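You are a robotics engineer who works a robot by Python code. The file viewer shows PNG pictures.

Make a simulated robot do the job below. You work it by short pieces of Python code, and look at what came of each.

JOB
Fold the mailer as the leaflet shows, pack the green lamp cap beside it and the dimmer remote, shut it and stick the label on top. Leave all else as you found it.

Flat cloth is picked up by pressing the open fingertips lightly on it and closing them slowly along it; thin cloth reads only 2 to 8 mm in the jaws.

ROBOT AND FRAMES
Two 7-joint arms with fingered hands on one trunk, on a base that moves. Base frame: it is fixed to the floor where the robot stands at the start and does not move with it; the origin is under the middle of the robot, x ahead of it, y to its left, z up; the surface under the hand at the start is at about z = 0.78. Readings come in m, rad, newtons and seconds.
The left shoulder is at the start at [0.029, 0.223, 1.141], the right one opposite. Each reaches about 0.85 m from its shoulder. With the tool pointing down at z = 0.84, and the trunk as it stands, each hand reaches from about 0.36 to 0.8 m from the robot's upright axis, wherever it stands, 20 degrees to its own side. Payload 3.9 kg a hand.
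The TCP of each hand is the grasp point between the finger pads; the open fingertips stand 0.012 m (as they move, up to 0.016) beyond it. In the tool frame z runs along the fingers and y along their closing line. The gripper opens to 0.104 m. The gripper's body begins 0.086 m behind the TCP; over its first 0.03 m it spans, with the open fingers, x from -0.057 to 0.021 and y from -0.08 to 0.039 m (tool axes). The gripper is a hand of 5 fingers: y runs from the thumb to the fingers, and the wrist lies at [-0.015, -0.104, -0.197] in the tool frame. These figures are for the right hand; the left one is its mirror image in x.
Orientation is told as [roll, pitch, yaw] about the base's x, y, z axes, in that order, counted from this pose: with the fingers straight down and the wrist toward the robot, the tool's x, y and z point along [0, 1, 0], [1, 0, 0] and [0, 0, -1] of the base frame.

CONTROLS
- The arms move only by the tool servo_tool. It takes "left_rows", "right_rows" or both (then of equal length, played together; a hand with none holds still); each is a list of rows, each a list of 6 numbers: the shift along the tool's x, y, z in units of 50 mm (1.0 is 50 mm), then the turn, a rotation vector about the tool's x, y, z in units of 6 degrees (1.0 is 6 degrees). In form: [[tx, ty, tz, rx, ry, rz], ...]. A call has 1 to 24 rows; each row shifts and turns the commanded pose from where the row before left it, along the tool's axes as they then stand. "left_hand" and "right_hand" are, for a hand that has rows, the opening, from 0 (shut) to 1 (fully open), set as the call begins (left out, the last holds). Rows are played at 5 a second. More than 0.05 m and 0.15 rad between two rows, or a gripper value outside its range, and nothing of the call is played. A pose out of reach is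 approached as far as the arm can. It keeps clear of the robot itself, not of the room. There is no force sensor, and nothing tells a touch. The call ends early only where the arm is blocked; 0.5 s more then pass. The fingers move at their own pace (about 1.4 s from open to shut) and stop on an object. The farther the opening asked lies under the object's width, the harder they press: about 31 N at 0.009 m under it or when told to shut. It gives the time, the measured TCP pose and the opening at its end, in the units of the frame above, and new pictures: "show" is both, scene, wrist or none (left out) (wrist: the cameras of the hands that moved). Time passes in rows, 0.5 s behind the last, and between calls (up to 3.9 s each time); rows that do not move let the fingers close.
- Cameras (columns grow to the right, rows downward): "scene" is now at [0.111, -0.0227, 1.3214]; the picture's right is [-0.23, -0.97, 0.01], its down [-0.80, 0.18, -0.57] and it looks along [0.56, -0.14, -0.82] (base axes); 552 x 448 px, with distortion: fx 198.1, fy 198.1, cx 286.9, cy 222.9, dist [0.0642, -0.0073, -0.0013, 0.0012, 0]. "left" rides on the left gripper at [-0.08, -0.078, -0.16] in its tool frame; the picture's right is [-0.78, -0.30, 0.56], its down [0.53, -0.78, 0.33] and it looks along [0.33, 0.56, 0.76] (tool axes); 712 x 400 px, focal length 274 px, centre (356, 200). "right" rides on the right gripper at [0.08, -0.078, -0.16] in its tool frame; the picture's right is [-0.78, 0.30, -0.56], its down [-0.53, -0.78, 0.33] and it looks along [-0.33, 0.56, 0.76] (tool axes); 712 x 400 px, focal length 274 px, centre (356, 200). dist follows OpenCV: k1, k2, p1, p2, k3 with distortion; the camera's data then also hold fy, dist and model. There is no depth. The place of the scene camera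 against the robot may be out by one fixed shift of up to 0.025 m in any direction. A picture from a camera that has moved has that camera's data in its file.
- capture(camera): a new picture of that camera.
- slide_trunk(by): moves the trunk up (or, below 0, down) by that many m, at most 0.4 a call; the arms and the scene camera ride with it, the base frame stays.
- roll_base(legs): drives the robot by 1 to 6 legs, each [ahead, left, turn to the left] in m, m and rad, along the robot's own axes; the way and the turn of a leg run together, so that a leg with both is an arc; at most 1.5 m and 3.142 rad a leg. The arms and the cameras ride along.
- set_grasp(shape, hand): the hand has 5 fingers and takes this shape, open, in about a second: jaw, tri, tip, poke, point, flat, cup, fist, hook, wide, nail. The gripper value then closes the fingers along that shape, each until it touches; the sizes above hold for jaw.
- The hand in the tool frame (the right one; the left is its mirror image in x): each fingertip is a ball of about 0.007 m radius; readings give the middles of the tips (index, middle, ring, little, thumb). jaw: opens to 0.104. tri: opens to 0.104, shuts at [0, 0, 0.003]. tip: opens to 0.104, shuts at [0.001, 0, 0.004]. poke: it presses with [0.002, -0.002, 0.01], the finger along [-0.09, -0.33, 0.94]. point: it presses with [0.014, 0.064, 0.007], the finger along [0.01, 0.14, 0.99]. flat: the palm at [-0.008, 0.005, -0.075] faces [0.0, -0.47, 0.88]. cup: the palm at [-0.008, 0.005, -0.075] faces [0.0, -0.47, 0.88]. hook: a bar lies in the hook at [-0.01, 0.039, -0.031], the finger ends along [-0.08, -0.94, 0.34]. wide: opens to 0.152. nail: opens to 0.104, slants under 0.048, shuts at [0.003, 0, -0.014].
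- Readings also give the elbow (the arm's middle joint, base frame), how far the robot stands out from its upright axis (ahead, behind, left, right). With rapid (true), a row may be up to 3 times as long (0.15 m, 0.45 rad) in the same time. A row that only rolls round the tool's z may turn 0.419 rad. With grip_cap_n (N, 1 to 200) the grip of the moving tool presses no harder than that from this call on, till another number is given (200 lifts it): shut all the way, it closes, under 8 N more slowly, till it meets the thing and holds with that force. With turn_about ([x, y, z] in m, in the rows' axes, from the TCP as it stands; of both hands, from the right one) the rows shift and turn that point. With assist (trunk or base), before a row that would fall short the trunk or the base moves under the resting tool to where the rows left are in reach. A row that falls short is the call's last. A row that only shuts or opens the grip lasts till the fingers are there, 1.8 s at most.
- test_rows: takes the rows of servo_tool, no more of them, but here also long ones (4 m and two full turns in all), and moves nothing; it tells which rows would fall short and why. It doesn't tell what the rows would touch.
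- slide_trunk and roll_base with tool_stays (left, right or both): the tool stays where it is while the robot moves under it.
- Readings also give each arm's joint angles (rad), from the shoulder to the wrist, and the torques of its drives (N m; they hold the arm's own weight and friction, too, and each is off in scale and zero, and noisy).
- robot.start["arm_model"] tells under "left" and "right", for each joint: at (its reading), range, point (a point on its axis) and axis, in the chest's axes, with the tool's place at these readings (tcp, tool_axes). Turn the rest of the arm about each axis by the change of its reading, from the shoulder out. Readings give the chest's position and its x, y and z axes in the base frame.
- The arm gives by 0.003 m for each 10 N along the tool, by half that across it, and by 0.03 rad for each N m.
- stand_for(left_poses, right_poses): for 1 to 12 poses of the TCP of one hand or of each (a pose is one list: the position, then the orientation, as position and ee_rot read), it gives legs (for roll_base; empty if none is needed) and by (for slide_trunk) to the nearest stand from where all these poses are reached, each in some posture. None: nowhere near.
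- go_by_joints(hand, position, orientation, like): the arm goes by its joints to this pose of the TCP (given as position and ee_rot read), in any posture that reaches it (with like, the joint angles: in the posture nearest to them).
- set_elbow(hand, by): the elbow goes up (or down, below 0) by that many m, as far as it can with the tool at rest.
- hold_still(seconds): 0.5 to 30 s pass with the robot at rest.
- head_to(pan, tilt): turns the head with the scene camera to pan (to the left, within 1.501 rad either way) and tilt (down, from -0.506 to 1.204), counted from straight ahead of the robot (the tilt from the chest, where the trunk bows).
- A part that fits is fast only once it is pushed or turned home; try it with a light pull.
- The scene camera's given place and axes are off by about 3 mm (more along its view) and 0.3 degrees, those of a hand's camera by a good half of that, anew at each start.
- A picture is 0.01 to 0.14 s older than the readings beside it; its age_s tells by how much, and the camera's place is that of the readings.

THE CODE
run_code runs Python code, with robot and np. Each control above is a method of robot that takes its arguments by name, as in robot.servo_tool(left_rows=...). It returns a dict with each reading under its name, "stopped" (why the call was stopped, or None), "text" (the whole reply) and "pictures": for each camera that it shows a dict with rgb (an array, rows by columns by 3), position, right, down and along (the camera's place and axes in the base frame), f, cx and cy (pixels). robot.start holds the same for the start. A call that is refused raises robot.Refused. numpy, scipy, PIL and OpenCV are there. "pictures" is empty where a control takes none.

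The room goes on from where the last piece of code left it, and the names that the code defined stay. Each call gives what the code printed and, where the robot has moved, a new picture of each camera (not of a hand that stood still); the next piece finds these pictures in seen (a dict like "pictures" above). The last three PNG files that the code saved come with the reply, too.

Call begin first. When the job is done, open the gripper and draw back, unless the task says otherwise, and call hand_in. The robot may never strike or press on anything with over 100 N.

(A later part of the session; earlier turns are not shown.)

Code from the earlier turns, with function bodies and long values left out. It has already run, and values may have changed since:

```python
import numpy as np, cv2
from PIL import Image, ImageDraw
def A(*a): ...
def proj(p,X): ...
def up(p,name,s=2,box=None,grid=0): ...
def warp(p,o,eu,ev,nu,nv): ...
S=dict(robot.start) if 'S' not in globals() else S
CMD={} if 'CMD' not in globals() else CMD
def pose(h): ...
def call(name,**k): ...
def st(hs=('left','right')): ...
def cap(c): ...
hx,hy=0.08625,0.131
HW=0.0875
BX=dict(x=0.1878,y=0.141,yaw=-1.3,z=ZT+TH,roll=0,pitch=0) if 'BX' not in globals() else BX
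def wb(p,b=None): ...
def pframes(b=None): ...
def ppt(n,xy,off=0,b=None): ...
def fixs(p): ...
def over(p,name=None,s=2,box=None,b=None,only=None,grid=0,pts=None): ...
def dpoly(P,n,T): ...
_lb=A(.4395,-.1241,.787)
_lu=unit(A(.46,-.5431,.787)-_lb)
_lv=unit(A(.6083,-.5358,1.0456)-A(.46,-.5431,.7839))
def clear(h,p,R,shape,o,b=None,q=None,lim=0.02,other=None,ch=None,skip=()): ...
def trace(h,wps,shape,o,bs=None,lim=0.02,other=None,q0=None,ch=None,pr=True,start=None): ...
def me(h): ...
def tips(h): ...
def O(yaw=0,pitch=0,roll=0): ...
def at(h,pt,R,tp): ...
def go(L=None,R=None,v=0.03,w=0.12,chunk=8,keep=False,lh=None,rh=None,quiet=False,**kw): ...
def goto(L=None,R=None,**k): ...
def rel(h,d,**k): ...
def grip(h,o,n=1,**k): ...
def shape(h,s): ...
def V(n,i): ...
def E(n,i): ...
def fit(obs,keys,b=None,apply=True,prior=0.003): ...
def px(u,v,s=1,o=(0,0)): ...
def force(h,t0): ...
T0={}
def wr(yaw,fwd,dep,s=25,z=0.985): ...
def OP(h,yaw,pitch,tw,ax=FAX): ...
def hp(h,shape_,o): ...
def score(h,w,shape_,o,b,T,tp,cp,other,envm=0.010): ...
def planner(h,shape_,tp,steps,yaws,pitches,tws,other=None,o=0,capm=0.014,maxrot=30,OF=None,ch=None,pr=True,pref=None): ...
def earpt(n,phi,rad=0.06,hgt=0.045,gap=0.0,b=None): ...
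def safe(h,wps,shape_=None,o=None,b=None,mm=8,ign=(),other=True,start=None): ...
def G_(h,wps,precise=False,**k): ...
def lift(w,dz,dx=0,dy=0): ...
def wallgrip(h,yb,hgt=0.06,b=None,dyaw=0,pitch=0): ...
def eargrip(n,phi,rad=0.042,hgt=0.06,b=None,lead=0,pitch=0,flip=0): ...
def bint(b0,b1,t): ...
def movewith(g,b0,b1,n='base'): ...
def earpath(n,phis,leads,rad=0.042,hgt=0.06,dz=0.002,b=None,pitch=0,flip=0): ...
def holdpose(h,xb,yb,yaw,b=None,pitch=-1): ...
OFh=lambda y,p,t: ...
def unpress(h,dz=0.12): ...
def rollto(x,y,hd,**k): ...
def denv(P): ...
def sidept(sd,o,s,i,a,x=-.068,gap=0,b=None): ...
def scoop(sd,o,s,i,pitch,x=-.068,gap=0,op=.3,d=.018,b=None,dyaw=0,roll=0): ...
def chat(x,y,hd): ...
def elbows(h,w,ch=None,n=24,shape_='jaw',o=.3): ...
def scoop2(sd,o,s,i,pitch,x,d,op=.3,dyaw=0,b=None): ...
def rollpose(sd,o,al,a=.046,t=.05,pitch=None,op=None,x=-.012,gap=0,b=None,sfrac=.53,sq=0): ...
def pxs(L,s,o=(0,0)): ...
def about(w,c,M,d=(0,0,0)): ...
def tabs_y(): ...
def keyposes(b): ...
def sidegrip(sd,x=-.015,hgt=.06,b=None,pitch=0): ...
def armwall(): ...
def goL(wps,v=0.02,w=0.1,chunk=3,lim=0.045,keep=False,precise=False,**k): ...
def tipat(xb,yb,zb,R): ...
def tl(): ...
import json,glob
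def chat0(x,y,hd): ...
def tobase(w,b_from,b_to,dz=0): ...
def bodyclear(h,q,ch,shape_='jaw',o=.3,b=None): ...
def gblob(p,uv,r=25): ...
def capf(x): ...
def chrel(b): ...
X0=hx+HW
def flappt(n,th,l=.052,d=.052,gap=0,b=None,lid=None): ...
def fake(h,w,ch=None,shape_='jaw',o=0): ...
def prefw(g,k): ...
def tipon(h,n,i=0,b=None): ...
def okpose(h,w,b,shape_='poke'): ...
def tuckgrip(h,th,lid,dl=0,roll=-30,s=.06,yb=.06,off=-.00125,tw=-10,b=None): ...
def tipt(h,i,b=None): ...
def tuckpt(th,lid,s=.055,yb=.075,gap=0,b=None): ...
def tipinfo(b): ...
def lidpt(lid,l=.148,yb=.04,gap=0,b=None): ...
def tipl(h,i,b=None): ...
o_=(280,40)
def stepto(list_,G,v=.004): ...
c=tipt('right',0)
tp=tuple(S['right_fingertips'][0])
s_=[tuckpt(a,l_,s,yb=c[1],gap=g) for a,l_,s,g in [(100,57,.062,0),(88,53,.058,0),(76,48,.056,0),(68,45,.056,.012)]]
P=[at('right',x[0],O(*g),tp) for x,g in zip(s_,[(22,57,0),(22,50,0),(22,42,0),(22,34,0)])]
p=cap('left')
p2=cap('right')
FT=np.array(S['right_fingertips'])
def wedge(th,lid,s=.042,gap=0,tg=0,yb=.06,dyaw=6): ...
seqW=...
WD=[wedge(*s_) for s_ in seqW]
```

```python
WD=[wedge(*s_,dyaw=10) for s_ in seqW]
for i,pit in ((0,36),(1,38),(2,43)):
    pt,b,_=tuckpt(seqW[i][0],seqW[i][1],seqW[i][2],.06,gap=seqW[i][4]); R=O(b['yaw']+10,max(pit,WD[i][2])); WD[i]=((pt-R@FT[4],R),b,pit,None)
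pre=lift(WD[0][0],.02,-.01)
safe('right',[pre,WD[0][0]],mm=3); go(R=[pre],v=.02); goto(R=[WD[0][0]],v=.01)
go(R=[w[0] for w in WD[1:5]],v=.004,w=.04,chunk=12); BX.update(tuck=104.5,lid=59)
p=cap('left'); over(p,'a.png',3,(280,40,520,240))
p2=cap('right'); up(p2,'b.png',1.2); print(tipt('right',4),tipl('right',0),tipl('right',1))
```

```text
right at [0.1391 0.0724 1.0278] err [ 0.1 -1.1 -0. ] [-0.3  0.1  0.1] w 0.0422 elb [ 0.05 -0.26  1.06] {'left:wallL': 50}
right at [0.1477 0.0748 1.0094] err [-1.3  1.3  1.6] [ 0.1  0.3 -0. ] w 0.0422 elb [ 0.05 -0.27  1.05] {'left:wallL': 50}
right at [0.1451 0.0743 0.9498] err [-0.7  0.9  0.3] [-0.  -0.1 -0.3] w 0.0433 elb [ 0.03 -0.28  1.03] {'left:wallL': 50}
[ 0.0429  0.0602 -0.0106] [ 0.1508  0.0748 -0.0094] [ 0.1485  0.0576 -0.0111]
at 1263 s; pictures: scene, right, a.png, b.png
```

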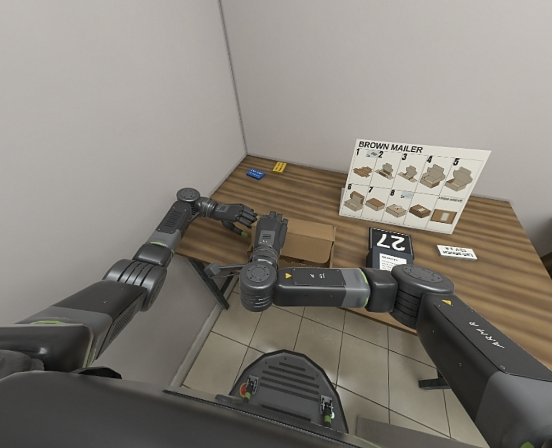

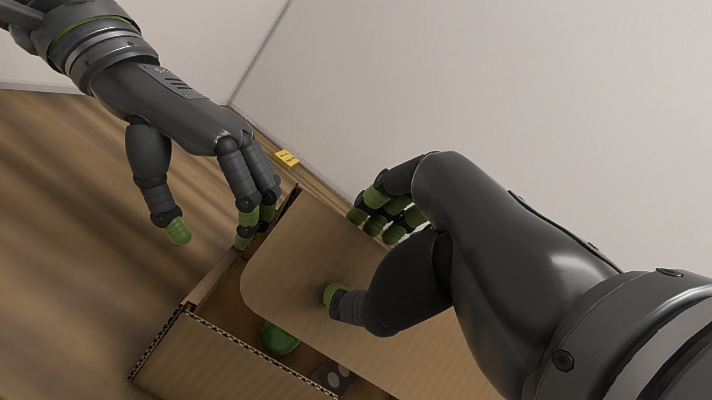

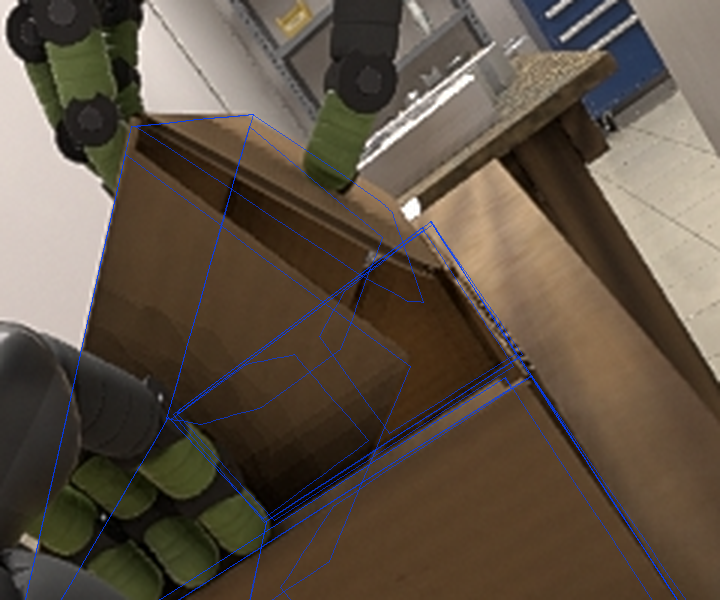

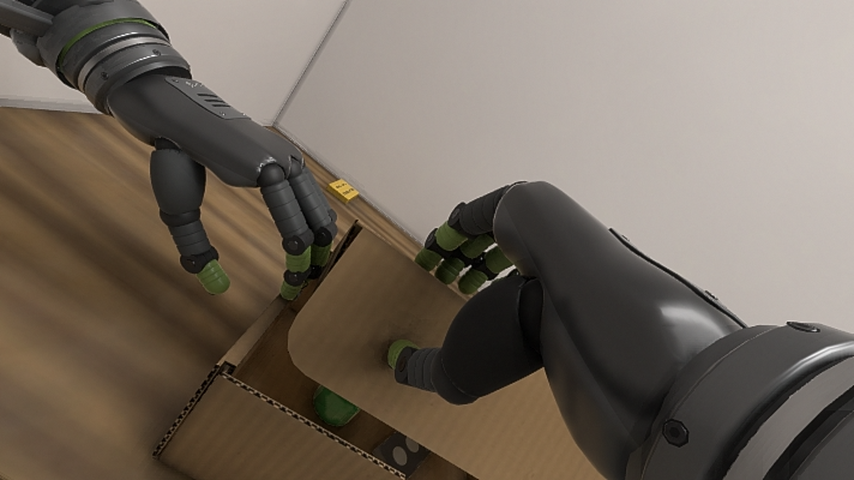

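```python
fit([(p,V('lid',2),px(136,122,3,o_)),(p,V('dL',4),px(408,358,3,o_)),(p,E('tuck',6),px(300,220,3,o_)),(p,V('tuck',4),px(436,272,3,o_))],['lid','tuck'])
c=tipt('right',4); print(c,tipinfo(BX),tipl('right',0))
tg=-(c[2]+.0095)
FT=np.array(S['right_fingertips'])
W2=[wedge(a,l_,c[0],0,tg,dyaw=10) for a,l_ in [(105,59.5),(106,63.5)]]
for w in W2: print(w[0][0],w[2],w[3],tipinfo(w[1]))
go(R=[w[0] for w in W2],v=.003,w=.04); BX.update(tuck=106,lid=63.5)
p=cap('left'); over(p,'a.png',3,(280,40,520,240))
p2=cap('right'); up(p2,'b.png',1.2); print(tipt('right',4),tipl('right',0),tipl('right',1))
```

```text
fit {'lid': 58.7, 'tuck': 99.4} res px [2.9 1.9 1.5 0.9]
[ 0.0446  0.0602 -0.0067] [0.0027 0.0242] [ 0.1509  0.0748 -0.0086]
[0.1471 0.0741 0.9463] 39.0 [0.148 0.146 0.146] [0.0096 0.0186]
[0.1432 0.0737 0.9357] 42.25 [0.147 0.144 0.145] [0.0101 0.0063]
right at [0.1436 0.0727 0.9373] err [ 0.4 -1.   1.6] [0.1 0.3 0. ] w 0.0419 elb [ 0.03 -0.28  1.02] {'left:wallL': 49}
[ 0.042   0.06   -0.0057] [ 0.1472  0.0731 -0.0109] [ 0.1446  0.0559 -0.0124]
at 1265 s; pictures: scene, right, a.png, b.png
```

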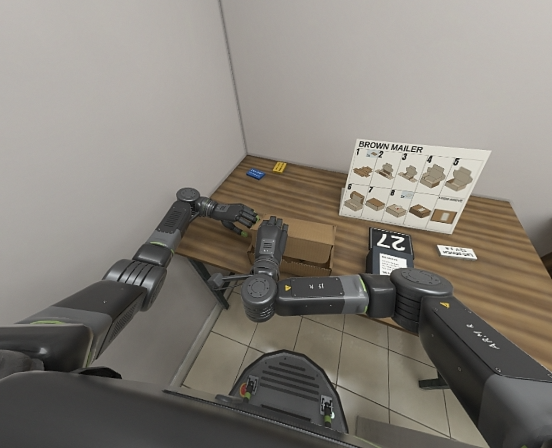

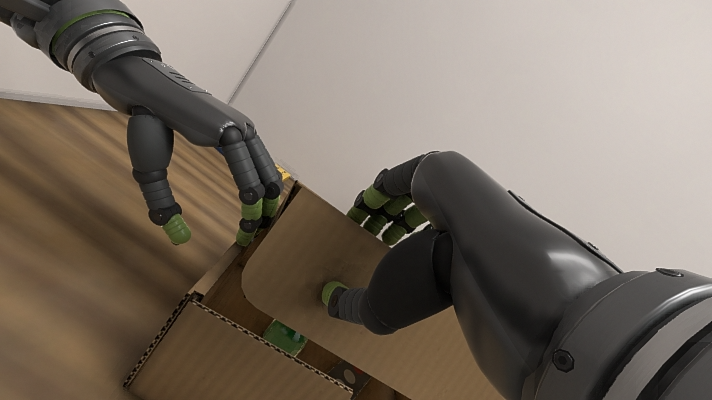

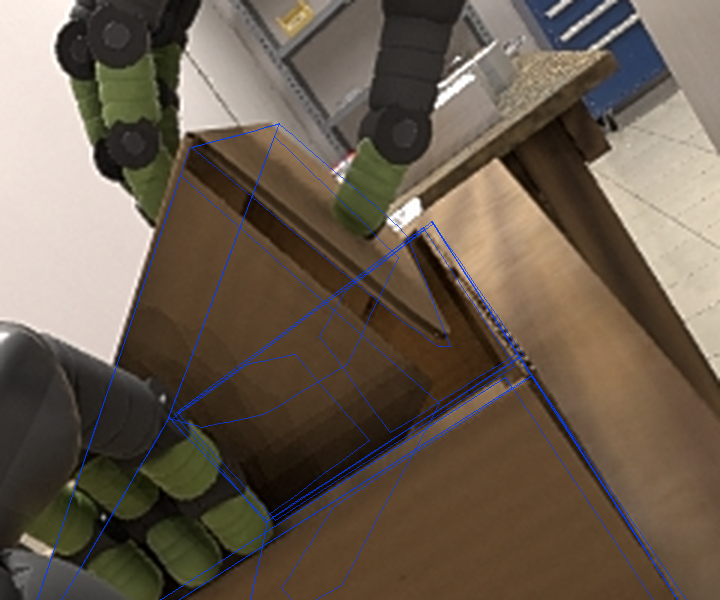

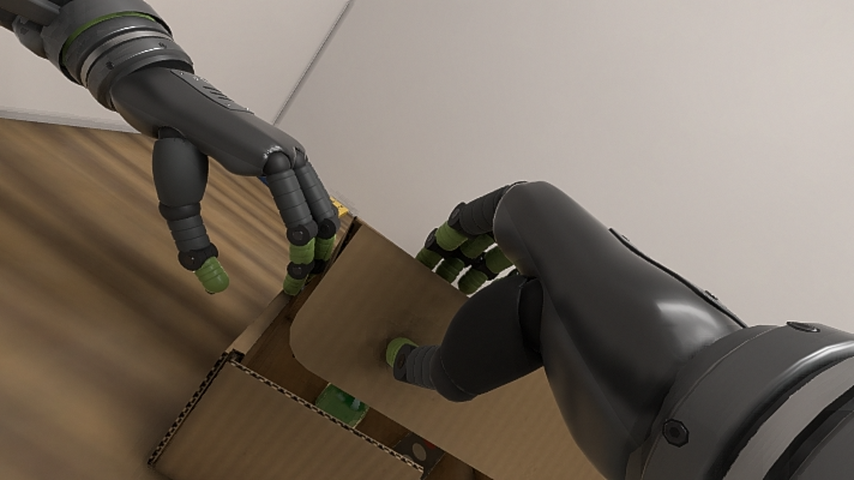

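```python
W3=[wedge(a,l_,c[0],0,tg,dyaw=10) for a,l_ in [(106,68),(104,73)]]
for w in W3: print(w[0][0],w[2],w[3],tipinfo(w[1]),clear('right',*w[0],'jaw',.41,w[1],None,.012))
go(R=[w[0] for w in W3],v=.003,w=.04); BX.update(tuck=104,lid=73)
p=cap('left'); over(p,'a.png',3,(280,40,520,240))
p2=cap('right'); up(p2,'b.png',1.2); print(tipt('right',4),tipl('right',0),tipl('right',1))
ps=cap('scene'); up(ps,'c.png',8,(240,190,350,300))
```

```text
[0.1388 0.0733 0.924 ] 46.25 [0.146 0.144 0.144] [ 0.0101 -0.007 ] {'lid:fing': 0, 'tuck:thumb': -3}
[0.1331 0.0727 0.9113] 51.5 [0.148 0.145 0.146] [ 0.0085 -0.0214] {'F:thumb': 11, 'lid:fing': 0, 'tuck:thumb': -3}
right at [0.1338 0.0719 0.9133] err [ 0.7 -0.8  2. ] [-0.2 -0.5 -0.3] w 0.0436 elb [ 0.01 -0.28  1.  ] {'left:wallL': 48}
[ 0.0412  0.0594 -0.0055] [ 0.1477  0.072  -0.0138] [ 0.1452  0.0549 -0.015 ]
at 1268 s; pictures: scene, right, a.png, b.png, c.png
```

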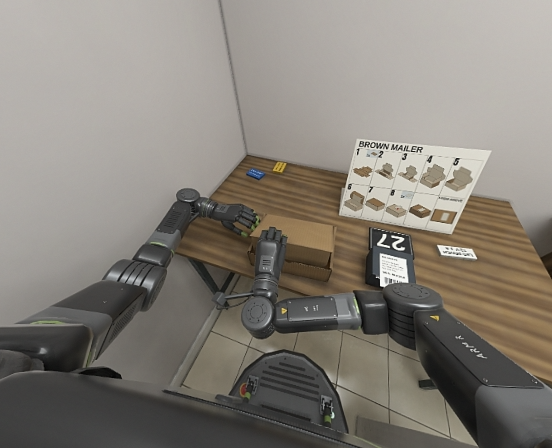

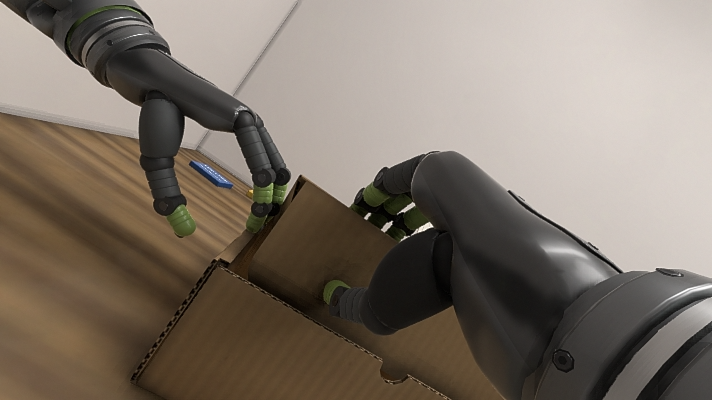

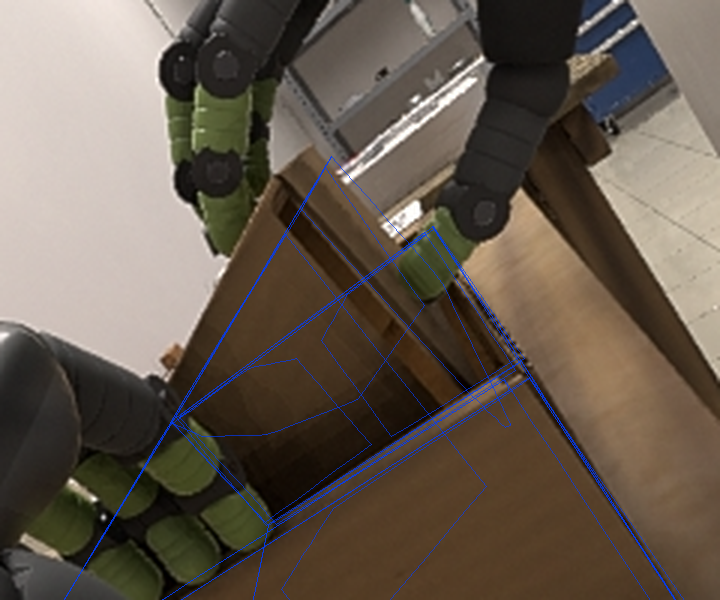

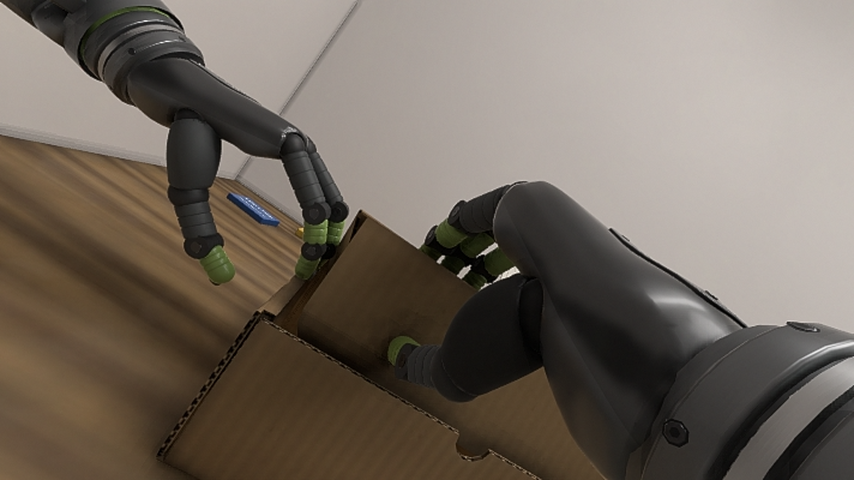

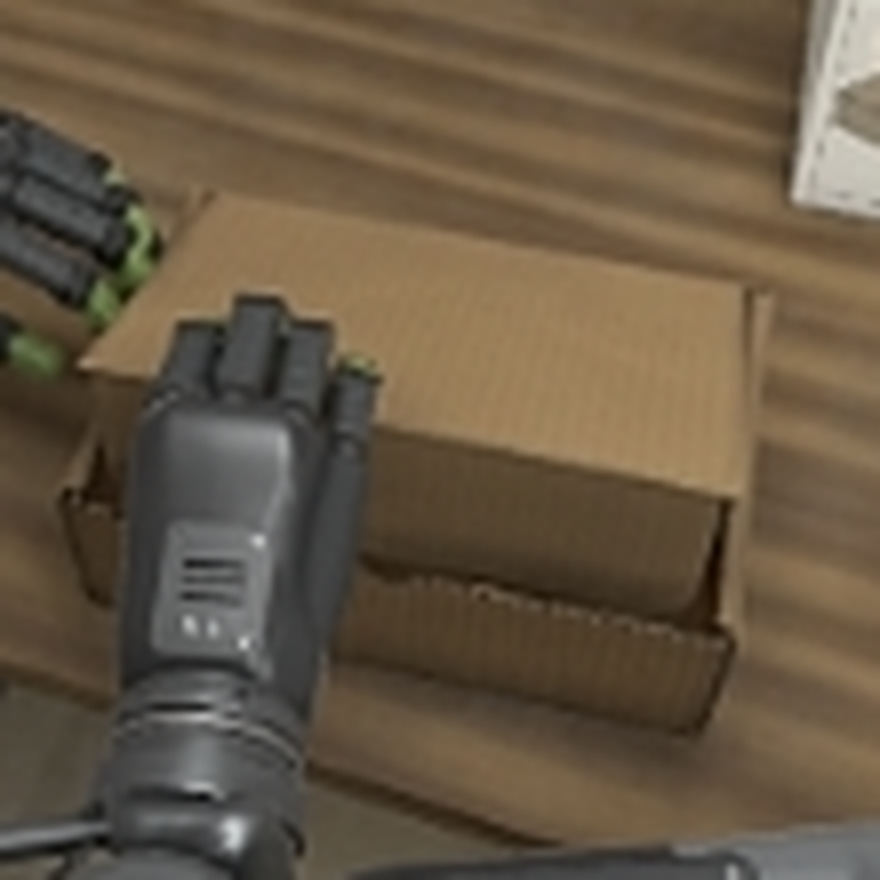

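```python
FT=np.array(S['right_fingertips']); fm=(FT[0]+FT[1])/2
p0,R_=pose('right'); F0=p0+R_@fm
W4=[(F0+d_-O(BX['yaw']+10,pit)@fm,O(BX['yaw']+10,pit)) for pit,d_ in [(38,A(0,0,-.001)),(25,A(0,0,-.003)),(14,A(0,0,-.005))]]
trace('right',W4,'jaw',.41,bs=dict(BX,lid=72,tuck=98),other=me('left'),lim=.02)
go(R=W4,v=.005,w=.07)
p0,R_=pose('left'); goL([(p0+A(0,.002,.012),R_),(p0+A(-.005,.02,.04),R_)],v=.008,lim=.025)
BX.update(lid=73,tuck=98)
p=cap('left'); over(p,'a.png',1.5)
p2=cap('right'); up(p2,'b.png',1.2); print(tipl('right',0),tipl('right',1),wb(tips('right')[4]))
```

```text
0 [0.129 0.071 0.918] e 0.000 m 0.32 [ 0.9  0.  -1.7  1.8 -0.5 -1.7  1.5] {'F:thumb': 15, 'lid:fing': -1, 'tuck:fing': 13, 'tuck:thumb': -3}
1 [0.127 0.07  0.923] e 0.000 m 0.30 [ 0.9  0.  -1.5  1.9 -0.2 -1.7  1.4] {'lid:fing': -2, 'tuck:fing': 15, 'tuck:thumb': 8}
2 [0.125 0.07  0.926] e 0.000 m 0.27 [ 0.9  0.  -1.4  1.8  0.  -1.7  1.3] {'lid:fing': -4, 'tuck:fing': 16, 'tuck:thumb': 15}
right at [0.1296 0.0701 0.9284] err [ 4.1 -0.   2.2] [ 0.7 -0.8  0.3] w 0.0431 elb [ 0.02 -0.27  1.01] {'left:wallL': 48}
left at [0.1825 0.1682 0.8707] err [-2.6 -4.4 -8.2] [ 1.1  0.8 -0.1] w 0.0398 elb [-0.11  0.29  0.99] {'left:wallL': 49}
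left at [0.183  0.1849 0.8994] err [ 1.9 -2.1 -1.9] elb [-0.11  0.3   0.99] wall 46 {'left:wallL': 32}
[ 0.1445  0.073  -0.0055] [ 0.142   0.0565 -0.0055] [-0.0971  0.0572  0.1298]
at 1274 s; pictures: scene, right, left, a.png, b.png
```

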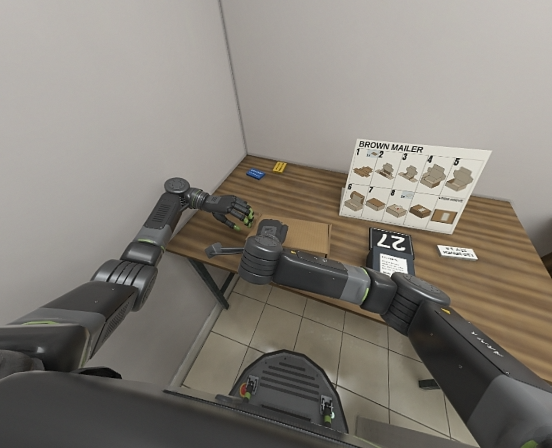

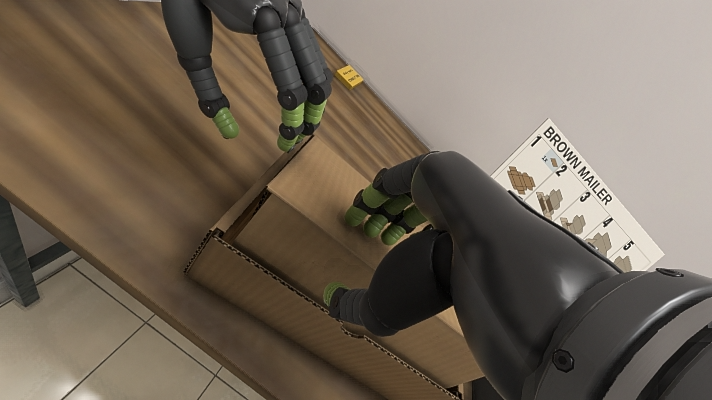

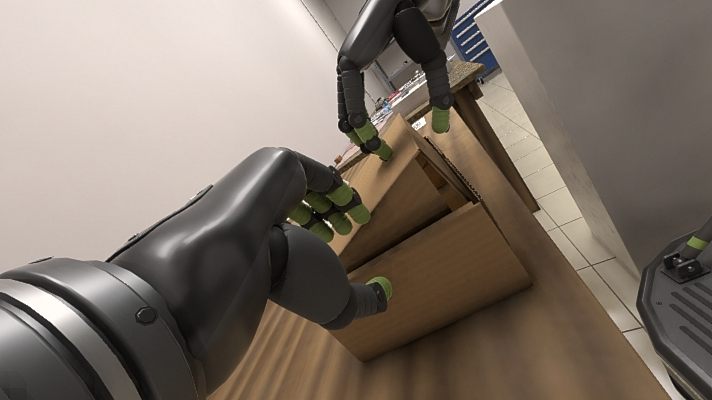

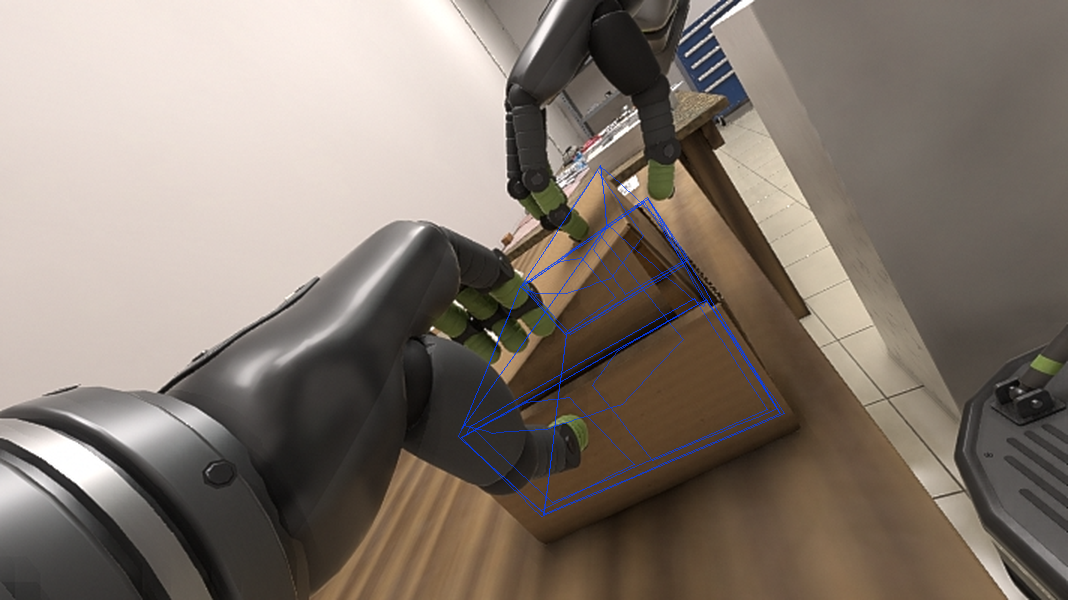

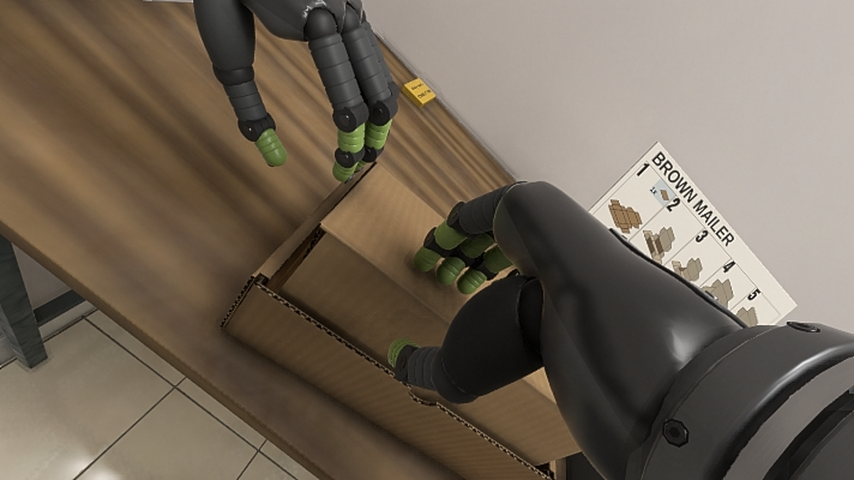

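```python
obs=[(p,V('lid',2),px(626,222,1.5)),(p,V('lid',1),px(600,169,1.5)),(p,('oL',(-.088,.132)),px(795,424,1.5)),(p,('oL',(.088,.132)),px(544,538,1.5)),(p,('F',(-hx-HW,.129)),px(718,301,1.5)),
     (p2,('F',(-hx-HW,.129)),px(257,279,1.2)),(p2,V('F',3),px(224,324,1.2)),(p2,V('lid',2),px(321,226,1.2)),(p2,V('lid',3),px(377,164,1.2)),(p2,E('F',1),px(500,443,1.2))]
fit(obs,['x','y','yaw','lid'])
p0,R_=pose('left'); goL([(A(.185,.19,.95),O(-60,25,-15))],v=.015,lim=.025)
F0=(tips('right')[0]+tips('right')[1])/2; t,R=pframes()['lid']; l=(F0-t)@R; print(l[0]-X0,l[1],l[2])
def lidpress(a,pit,dz=0):
    R_=O(BX['yaw']+10,pit); return (ppt('lid',(l[0],l[1]),-.0088,dict(BX,lid=a))+A(0,0,dz)-R_@fm,R_)
W5=[lidpress(80,13),lidpress(87,12),lidpress(92,12)]
for w in W5: print(wb(w[0]+w[1]@FT[4]))
T0['right']=np.array(S['right_joint torques'])
go(R=W5,v=.005,w=.05); BX.update(lid=92,tuck=90); print(force('right',T0['right']),wb(tips('right')[:2]))
p=cap('left'); over(p,'a.png',1.5)
p2=cap('right'); up(p2,'b.png',1.2)
```

```text
fit {'x': 0.2001, 'y': 0.0268, 'yaw': 4.7, 'lid': 75.0} res px [7.2 3.3 2.5 0.5 0.7 2.2 3.9 2.1 2.8 2.3]
left at [0.1841 0.1898 0.9492] err [-0.9 -0.2 -0.8] elb [-0.13  0.33  0.99] wall 63 {'left:wallL': 50}
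0.14223841454673772 0.05165578756818061 -0.010657297241458146
[-0.1023  0.0442  0.1166]
[-0.1066  0.0441  0.1006]
[-0.1081  0.0441  0.0883]
right at [0.1141 0.0684 0.8794] err [-1.1 -0.8 -0.6] [ 0.3 -0.3 -0.1] w 0.0426 elb [ 0.01 -0.28  1.  ] 
[ 0.1396 -0.0122  1.4229] [[-0.0555  0.0582  0.0992]
 [-0.0528  0.0425  0.0997]]
at 1279 s; pictures: scene, right, left, a.png, b.png
```

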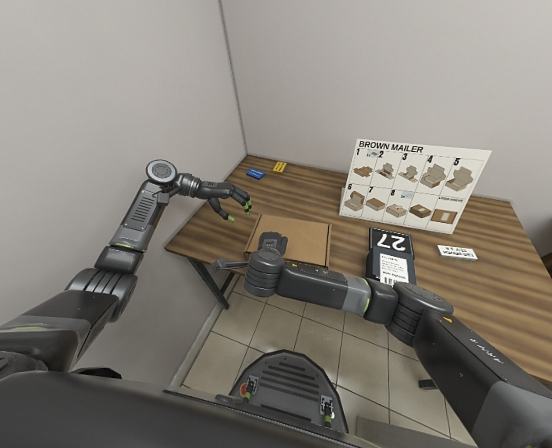

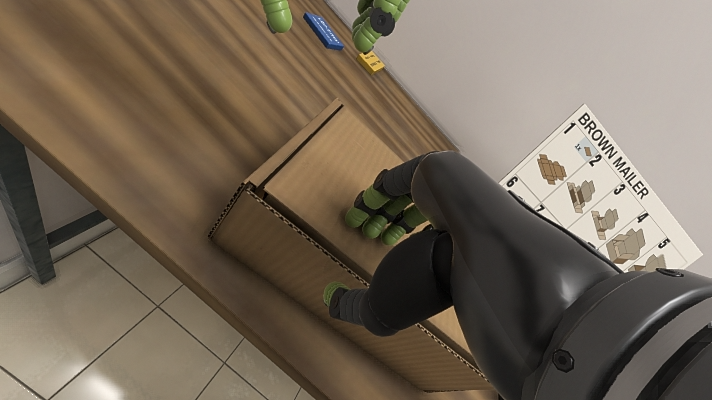

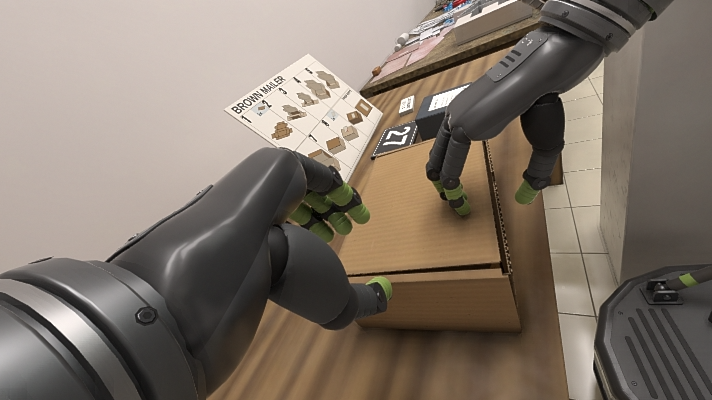

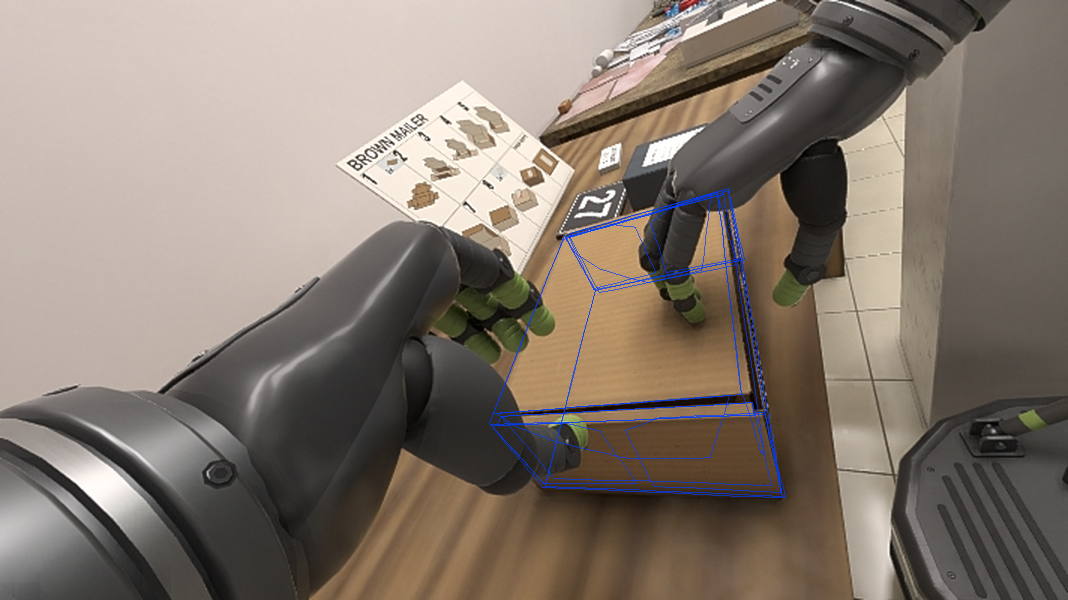

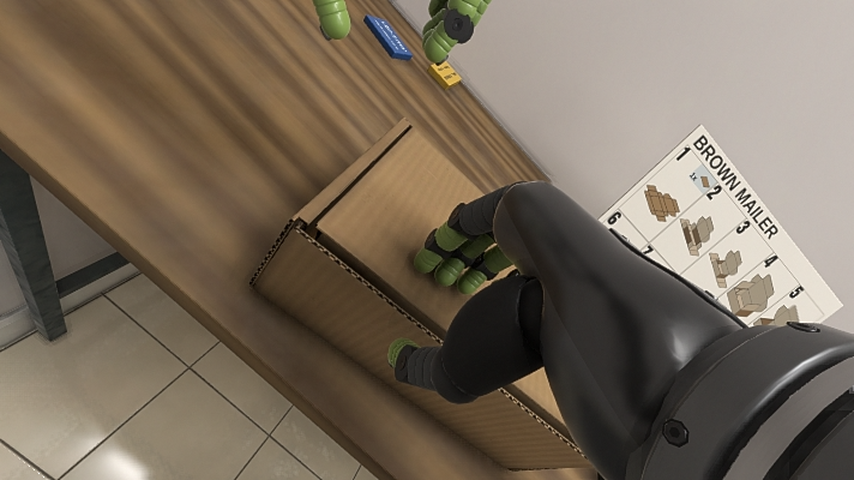

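```python
for k in range(3):
    rel('right',(0,0,-.003),v=.003,keep=True,quiet=True); print(force('right',T0['right']).round(1),wb(tips('right')[:2])[:,2],(pose('right')[0]-CMD['right'][0]).round(4))
    if force('right',T0['right'])[2]>7: break
p=cap('left'); up(p,'a.png',1.5)
call('hold_still',seconds=1.0)
rel('right',(0,0,.02),v=.005,keep=True); rel('right',(-.01,0,.05),v=.02)
p=cap('left'); over(p,'b.png',1.5,b=dict(BX,lid=93.3))
p2=cap('right'); up(p2,'c.png',1.2)
```

```text
[1.3 0.  1.4] [0.098  0.0961] [-0.0026  0.0006  0.0005]
[1.1 0.7 1.4] [0.0948 0.0941] [-0.002   0.0003  0.0014]
[2.2 0.  0.9] [0.0917 0.091 ] [-0.001  -0.0014  0.0013]
right at [0.1136 0.0684 0.8921] err [-1.6 -0.8  1.1] [ 0.3 -0.3 -0.2] w 0.042 elb [ 0.01 -0.28  1.  ] 
right at [0.1023 0.0673 0.9415] err [-1.3 -1.1 -0.6] [0. 0. 0.] w 0.042 elb [ 0.02 -0.27  1.02]
at 1284 s; pictures: scene, right, a.png, b.png, c.png
```

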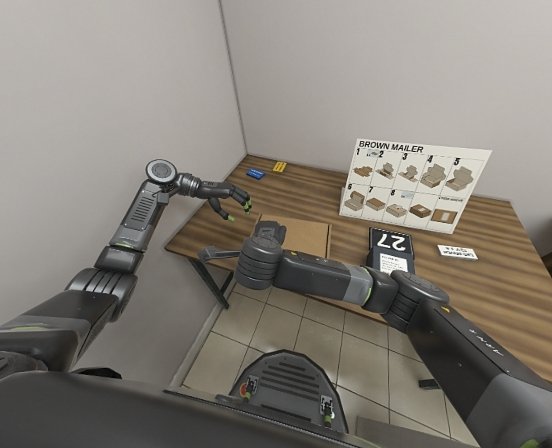

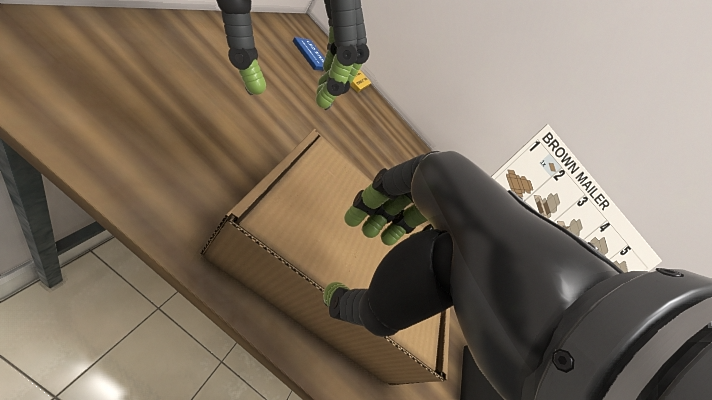

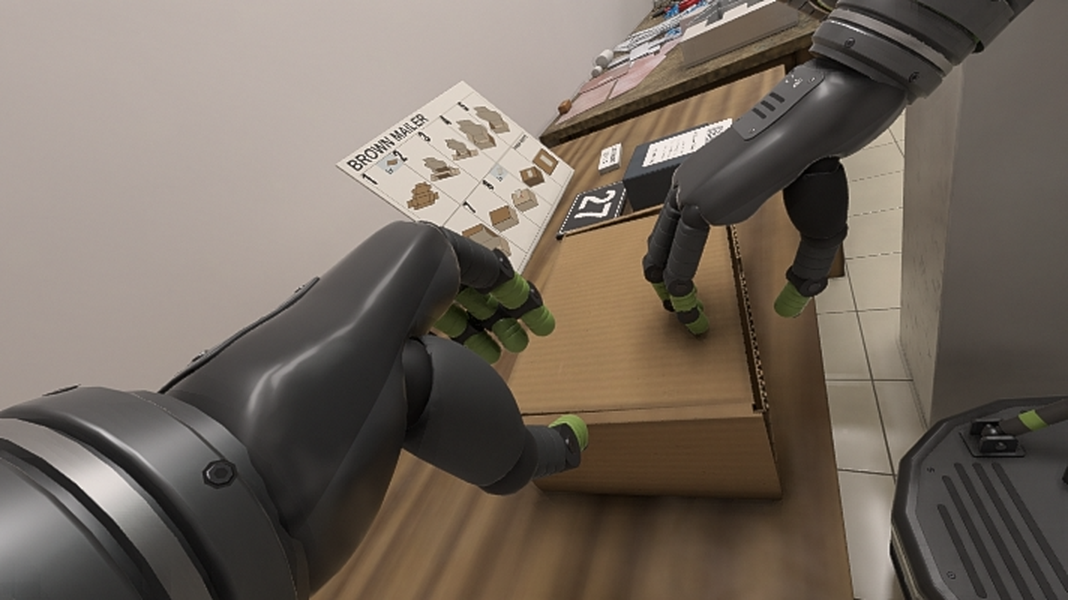

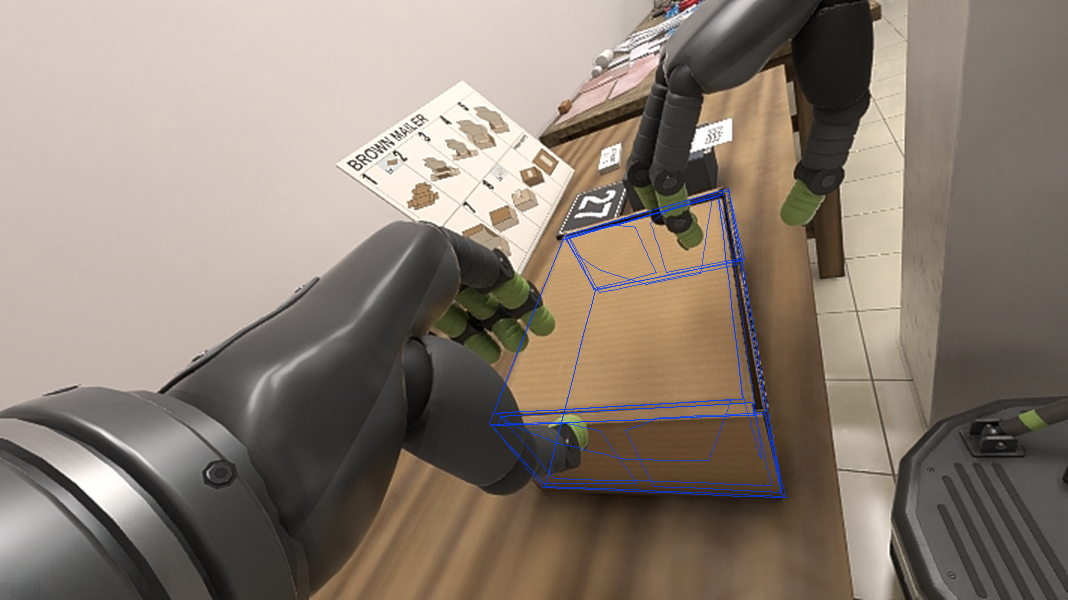

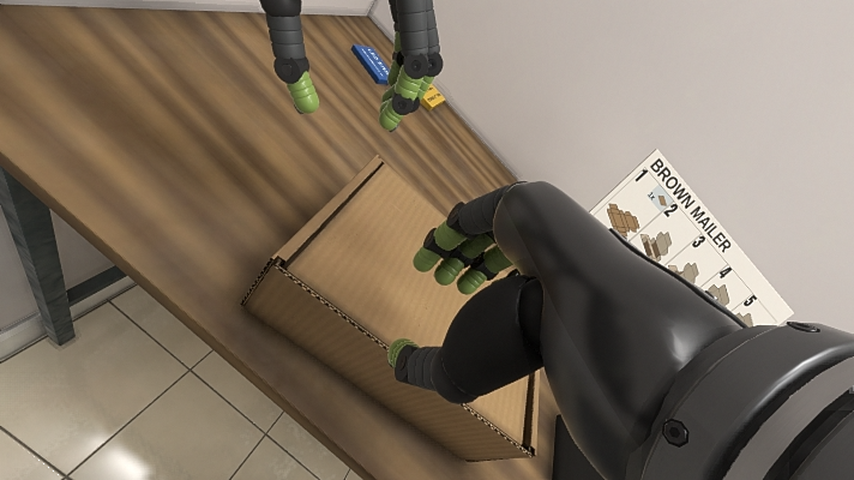

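```python
BX.update(lid=94.5,tuck=86)
def loadp(f):
    j=json.load(open(f)); 
    d={k:(np.array(v) if isinstance(v,list) else v) for k,v in j.items()}; d['rgb']=np.array(Image.open(f.replace('.json','.png')).convert('RGB')); return d
tgt=_lb+_lu*.37+_lv*.07; cand=[]
for f in glob.glob('pics/*_right.json')+glob.glob('pics/*_left.json'):
    j=json.load(open(f))
    if 'position' not in j: continue
    d={k:(np.array(v) if isinstance(v,list) else v) for k,v in j.items()}
    try: uv=proj(d,tgt)[0]
    except Exception as e: continue
    if not np.isfinite(uv).all() or not(30<uv[0]<680 and 30<uv[1]<370): continue
    occl=(uv[0]>310 and uv[1]>140) if 'right' in f else (uv[0]<400 and uv[1]>140)
    if not occl: cand.append((np.linalg.norm(d['position']-tgt),f,uv.round()))
cand.sort(key=lambda x:x[0]); print(cand[:5])
d=loadp(cand[0][1]); res=.00025
im=warp(d,_lb+_lu*.15+_lv*.15,_lu*res,-_lv*res,int(.275/res),int(.155/res)); Image.fromarray(im).save('a.png'); up(d,'b.png',1)
```

```text
[(np.float64(0.3832306104381953), 'pics/011_right.json', array([262., 122.])), (np.float64(0.3832306104381953), 'pics/012_right.json', array([262., 122.])), (np.float64(0.762499979519658), 'pics/1248_left.json', array([646., 283.])), (np.float64(0.7667093964712366), 'pics/1246_left.json', array([641., 278.])), (np.float64(0.7667093964712366), 'pics/1245_left.json', array([641., 278.]))]
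at 1284 s; pictures: a.png, b.png
```

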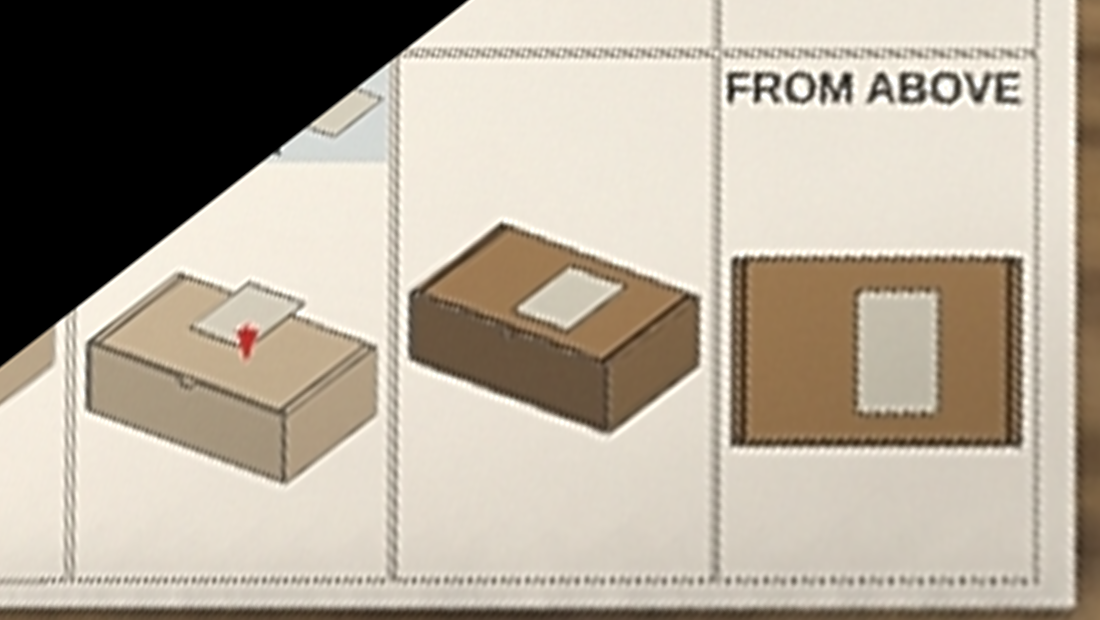

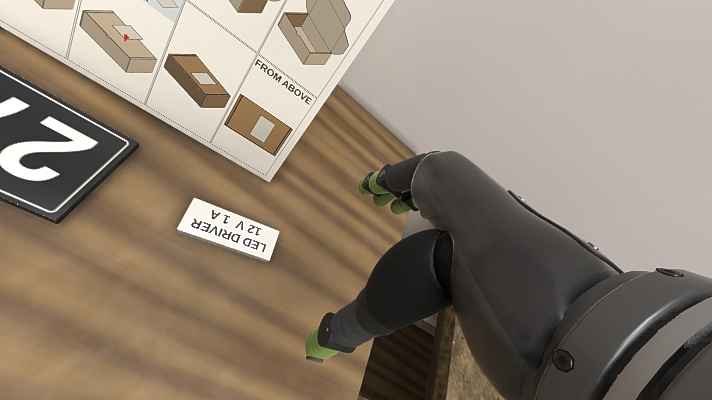

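```python
W=[(A(.1,-.05,.98),O(15,15)),(A(.13,-.36,.96),O(5,25))]
trace('right',W,'jaw',.41,other=me('left'),lim=.05)
W2=[(A(.10,-.34,.9),O(0,50))]
trace('right',W+W2,'jaw',.41,other=me('left'),lim=.05)
print(S['robot x, y, heading'])
```

```text
0 [ 0.1  -0.05  0.98] e 0.000 m 0.14 [ 0.9  0.3 -1.3  2.3  0.1 -1.9  1.2] {}
1 [ 0.13 -0.36  0.96] e 0.026 m 0.03 [-0.4  0.8  0.2  2.5  0.3 -1.   0.6] {'cab:upper': -38, 'cab:fore': -43}
0 [ 0.1  -0.05  0.98] e 0.000 m 0.14 [ 0.9  0.3 -1.3  2.3  0.1 -1.9  1.2] {}
1 [ 0.13 -0.36  0.96] e 0.026 m 0.03 [-0.4  0.8  0.2  2.5  0.3 -1.   0.6] {'cab:upper': -38, 'cab:fore': -43}
2 [ 0.1  -0.34  0.9 ] e 0.001 m 0.03 [-0.7  0.1  0.2  2.3 -0.3 -0.1  0.5] {'cab:upper': -46, 'cab:fore': -51, 'block:thumb': 25, 'cab:wrist': 5, 'block:fing': 40}
[-0.2679, -0.092, 0.1]
at 1284 s; pictures: none, as the robot has not moved
```

```python
W=[(A(.15,.0,.98),O(25,10)),(A(.2,-.2,1.0),O(45,5)),(A(.2,-.37,.96),O(55,10))]
trace('right',W,'jaw',.41,other=me('left'),lim=.05)
safe('right',W,mm=20); go(R=W,v=.025,chunk=5); st('right')
pH=cap('right'); uv=proj(pH,A(.18,-.305,.858))[0]; u,v=map(int,uv); print(uv); up(pH,'a.png',3.5,(max(0,u-130),max(0,v-110),u+130,v+110),grid=20)
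```

```text
0 [0.15 0.   0.98] e 0.000 m 0.24 [ 1.   0.3 -1.2  2.1  0.3 -1.6  1. ] {}
1 [ 0.2 -0.2  1. ] e 0.000 m 0.37 [ 1.   0.9 -0.9  2.1  1.1 -1.1  0.3] {}
2 [ 0.2  -0.37  0.96] e 0.000 m 0.46 [ 0.7  1.4 -0.8  1.8  1.9 -0.8 -0.7] {}
right at [ 0.2018 -0.3665  0.963 ] err [1.8 3.5 3. ] [-0.2  0.  -0.1] w 0.0417 elb [-0.14 -0.62  1.16] 
right p [ 0.2018 -0.3665  0.963 ] rpy [-0.1 -9.8 54.9] w 0.0417 jaw q [ 0.66  1.34 -0.77  1.85  1.81 -0.8  -0.62] elb [-0.136 -0.622  1.158]
t 1291.4 base [-0.2679, -0.092, 0.1] chest [-0.2924, -0.0946, 1.2194]
[253.1305 228.4065]
at 1291 s; pictures: scene, right, a.png
```

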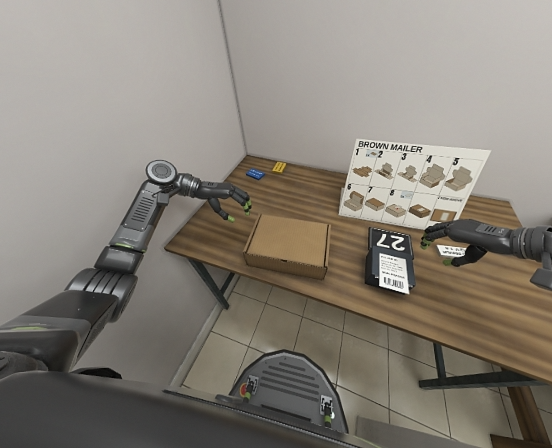

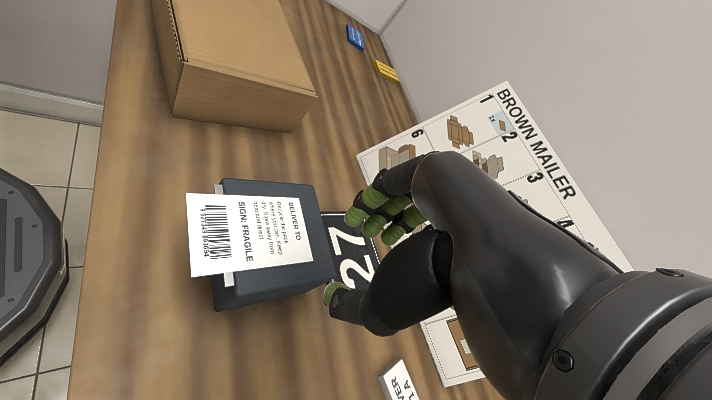

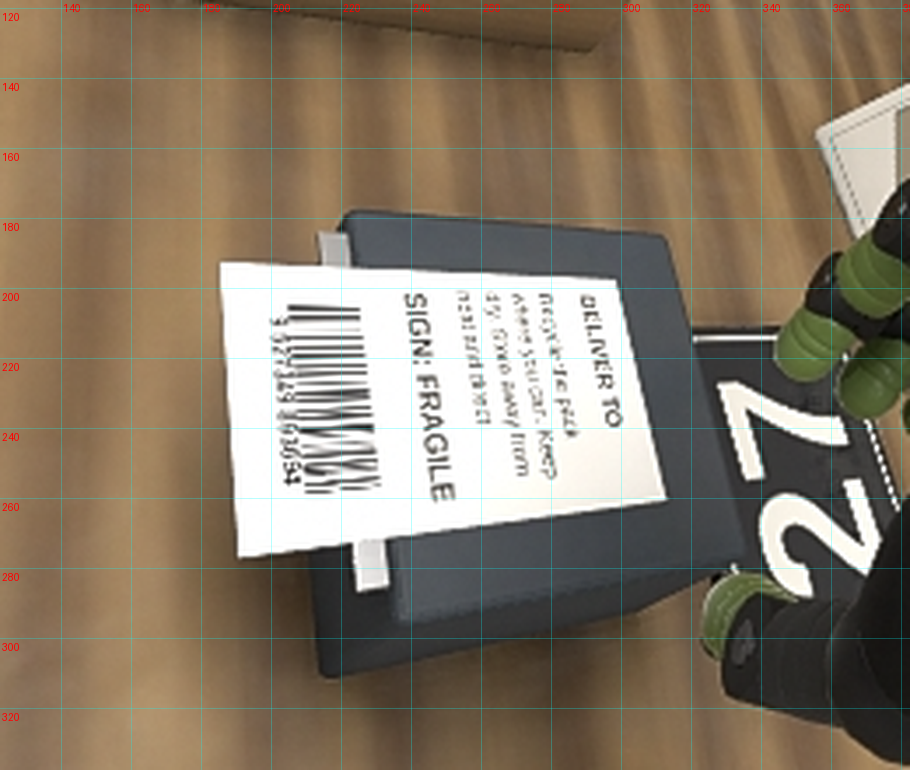

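```python
W=[(A(.16,.1,.97),O(-55,25,-10)),(A(.16,-.14,.93),O(-65,40,0))]
trace('left',W,'jaw',.4,other=me('right'),lim=.06)
safe('left',W,mm=15); goL(W,v=.025,lim=.04,chunk=4)
pI=cap('left'); uv=proj(pI,A(.18,-.305,.858))[0]; u,v=map(int,uv); print(uv); up(pI,'a.png',5,(max(0,u-100),max(0,v-80),u+100,v+80),grid=20)
```

```text
0 [0.16 0.1  0.97] e 0.000 m 0.50 [ 0.4  0.6 -0.1  1.8  1.5 -1.3 -0.6] {}
1 [ 0.16 -0.14  0.93] e 0.000 m 0.52 [ 0.3  0.1 -0.5  1.8  1.1 -0.9 -0.8] {'lid:thumb': 36, 'tuck:thumb': 42, 'F:thumb': 42, 'eFR:thumb': 34, 'oR:thumb': 32, 'sR:thumb': 32, 'iR:thumb': 34, 'dR:thumb': 37}
left at [0.1592 0.1037 0.9672] err [-0.8  3.7 -2.8] [0.1 0.  0.1] w 0.0415 elb [-0.17  0.32  0.97] 
left at [ 0.1618 -0.1376  0.9281] err [ 1.8  2.4 -1.9] elb [-0.16  0.2   0.92] wall 220 {}
[445.1547 199.1784]
at 1297 s; pictures: scene, left, a.png
```

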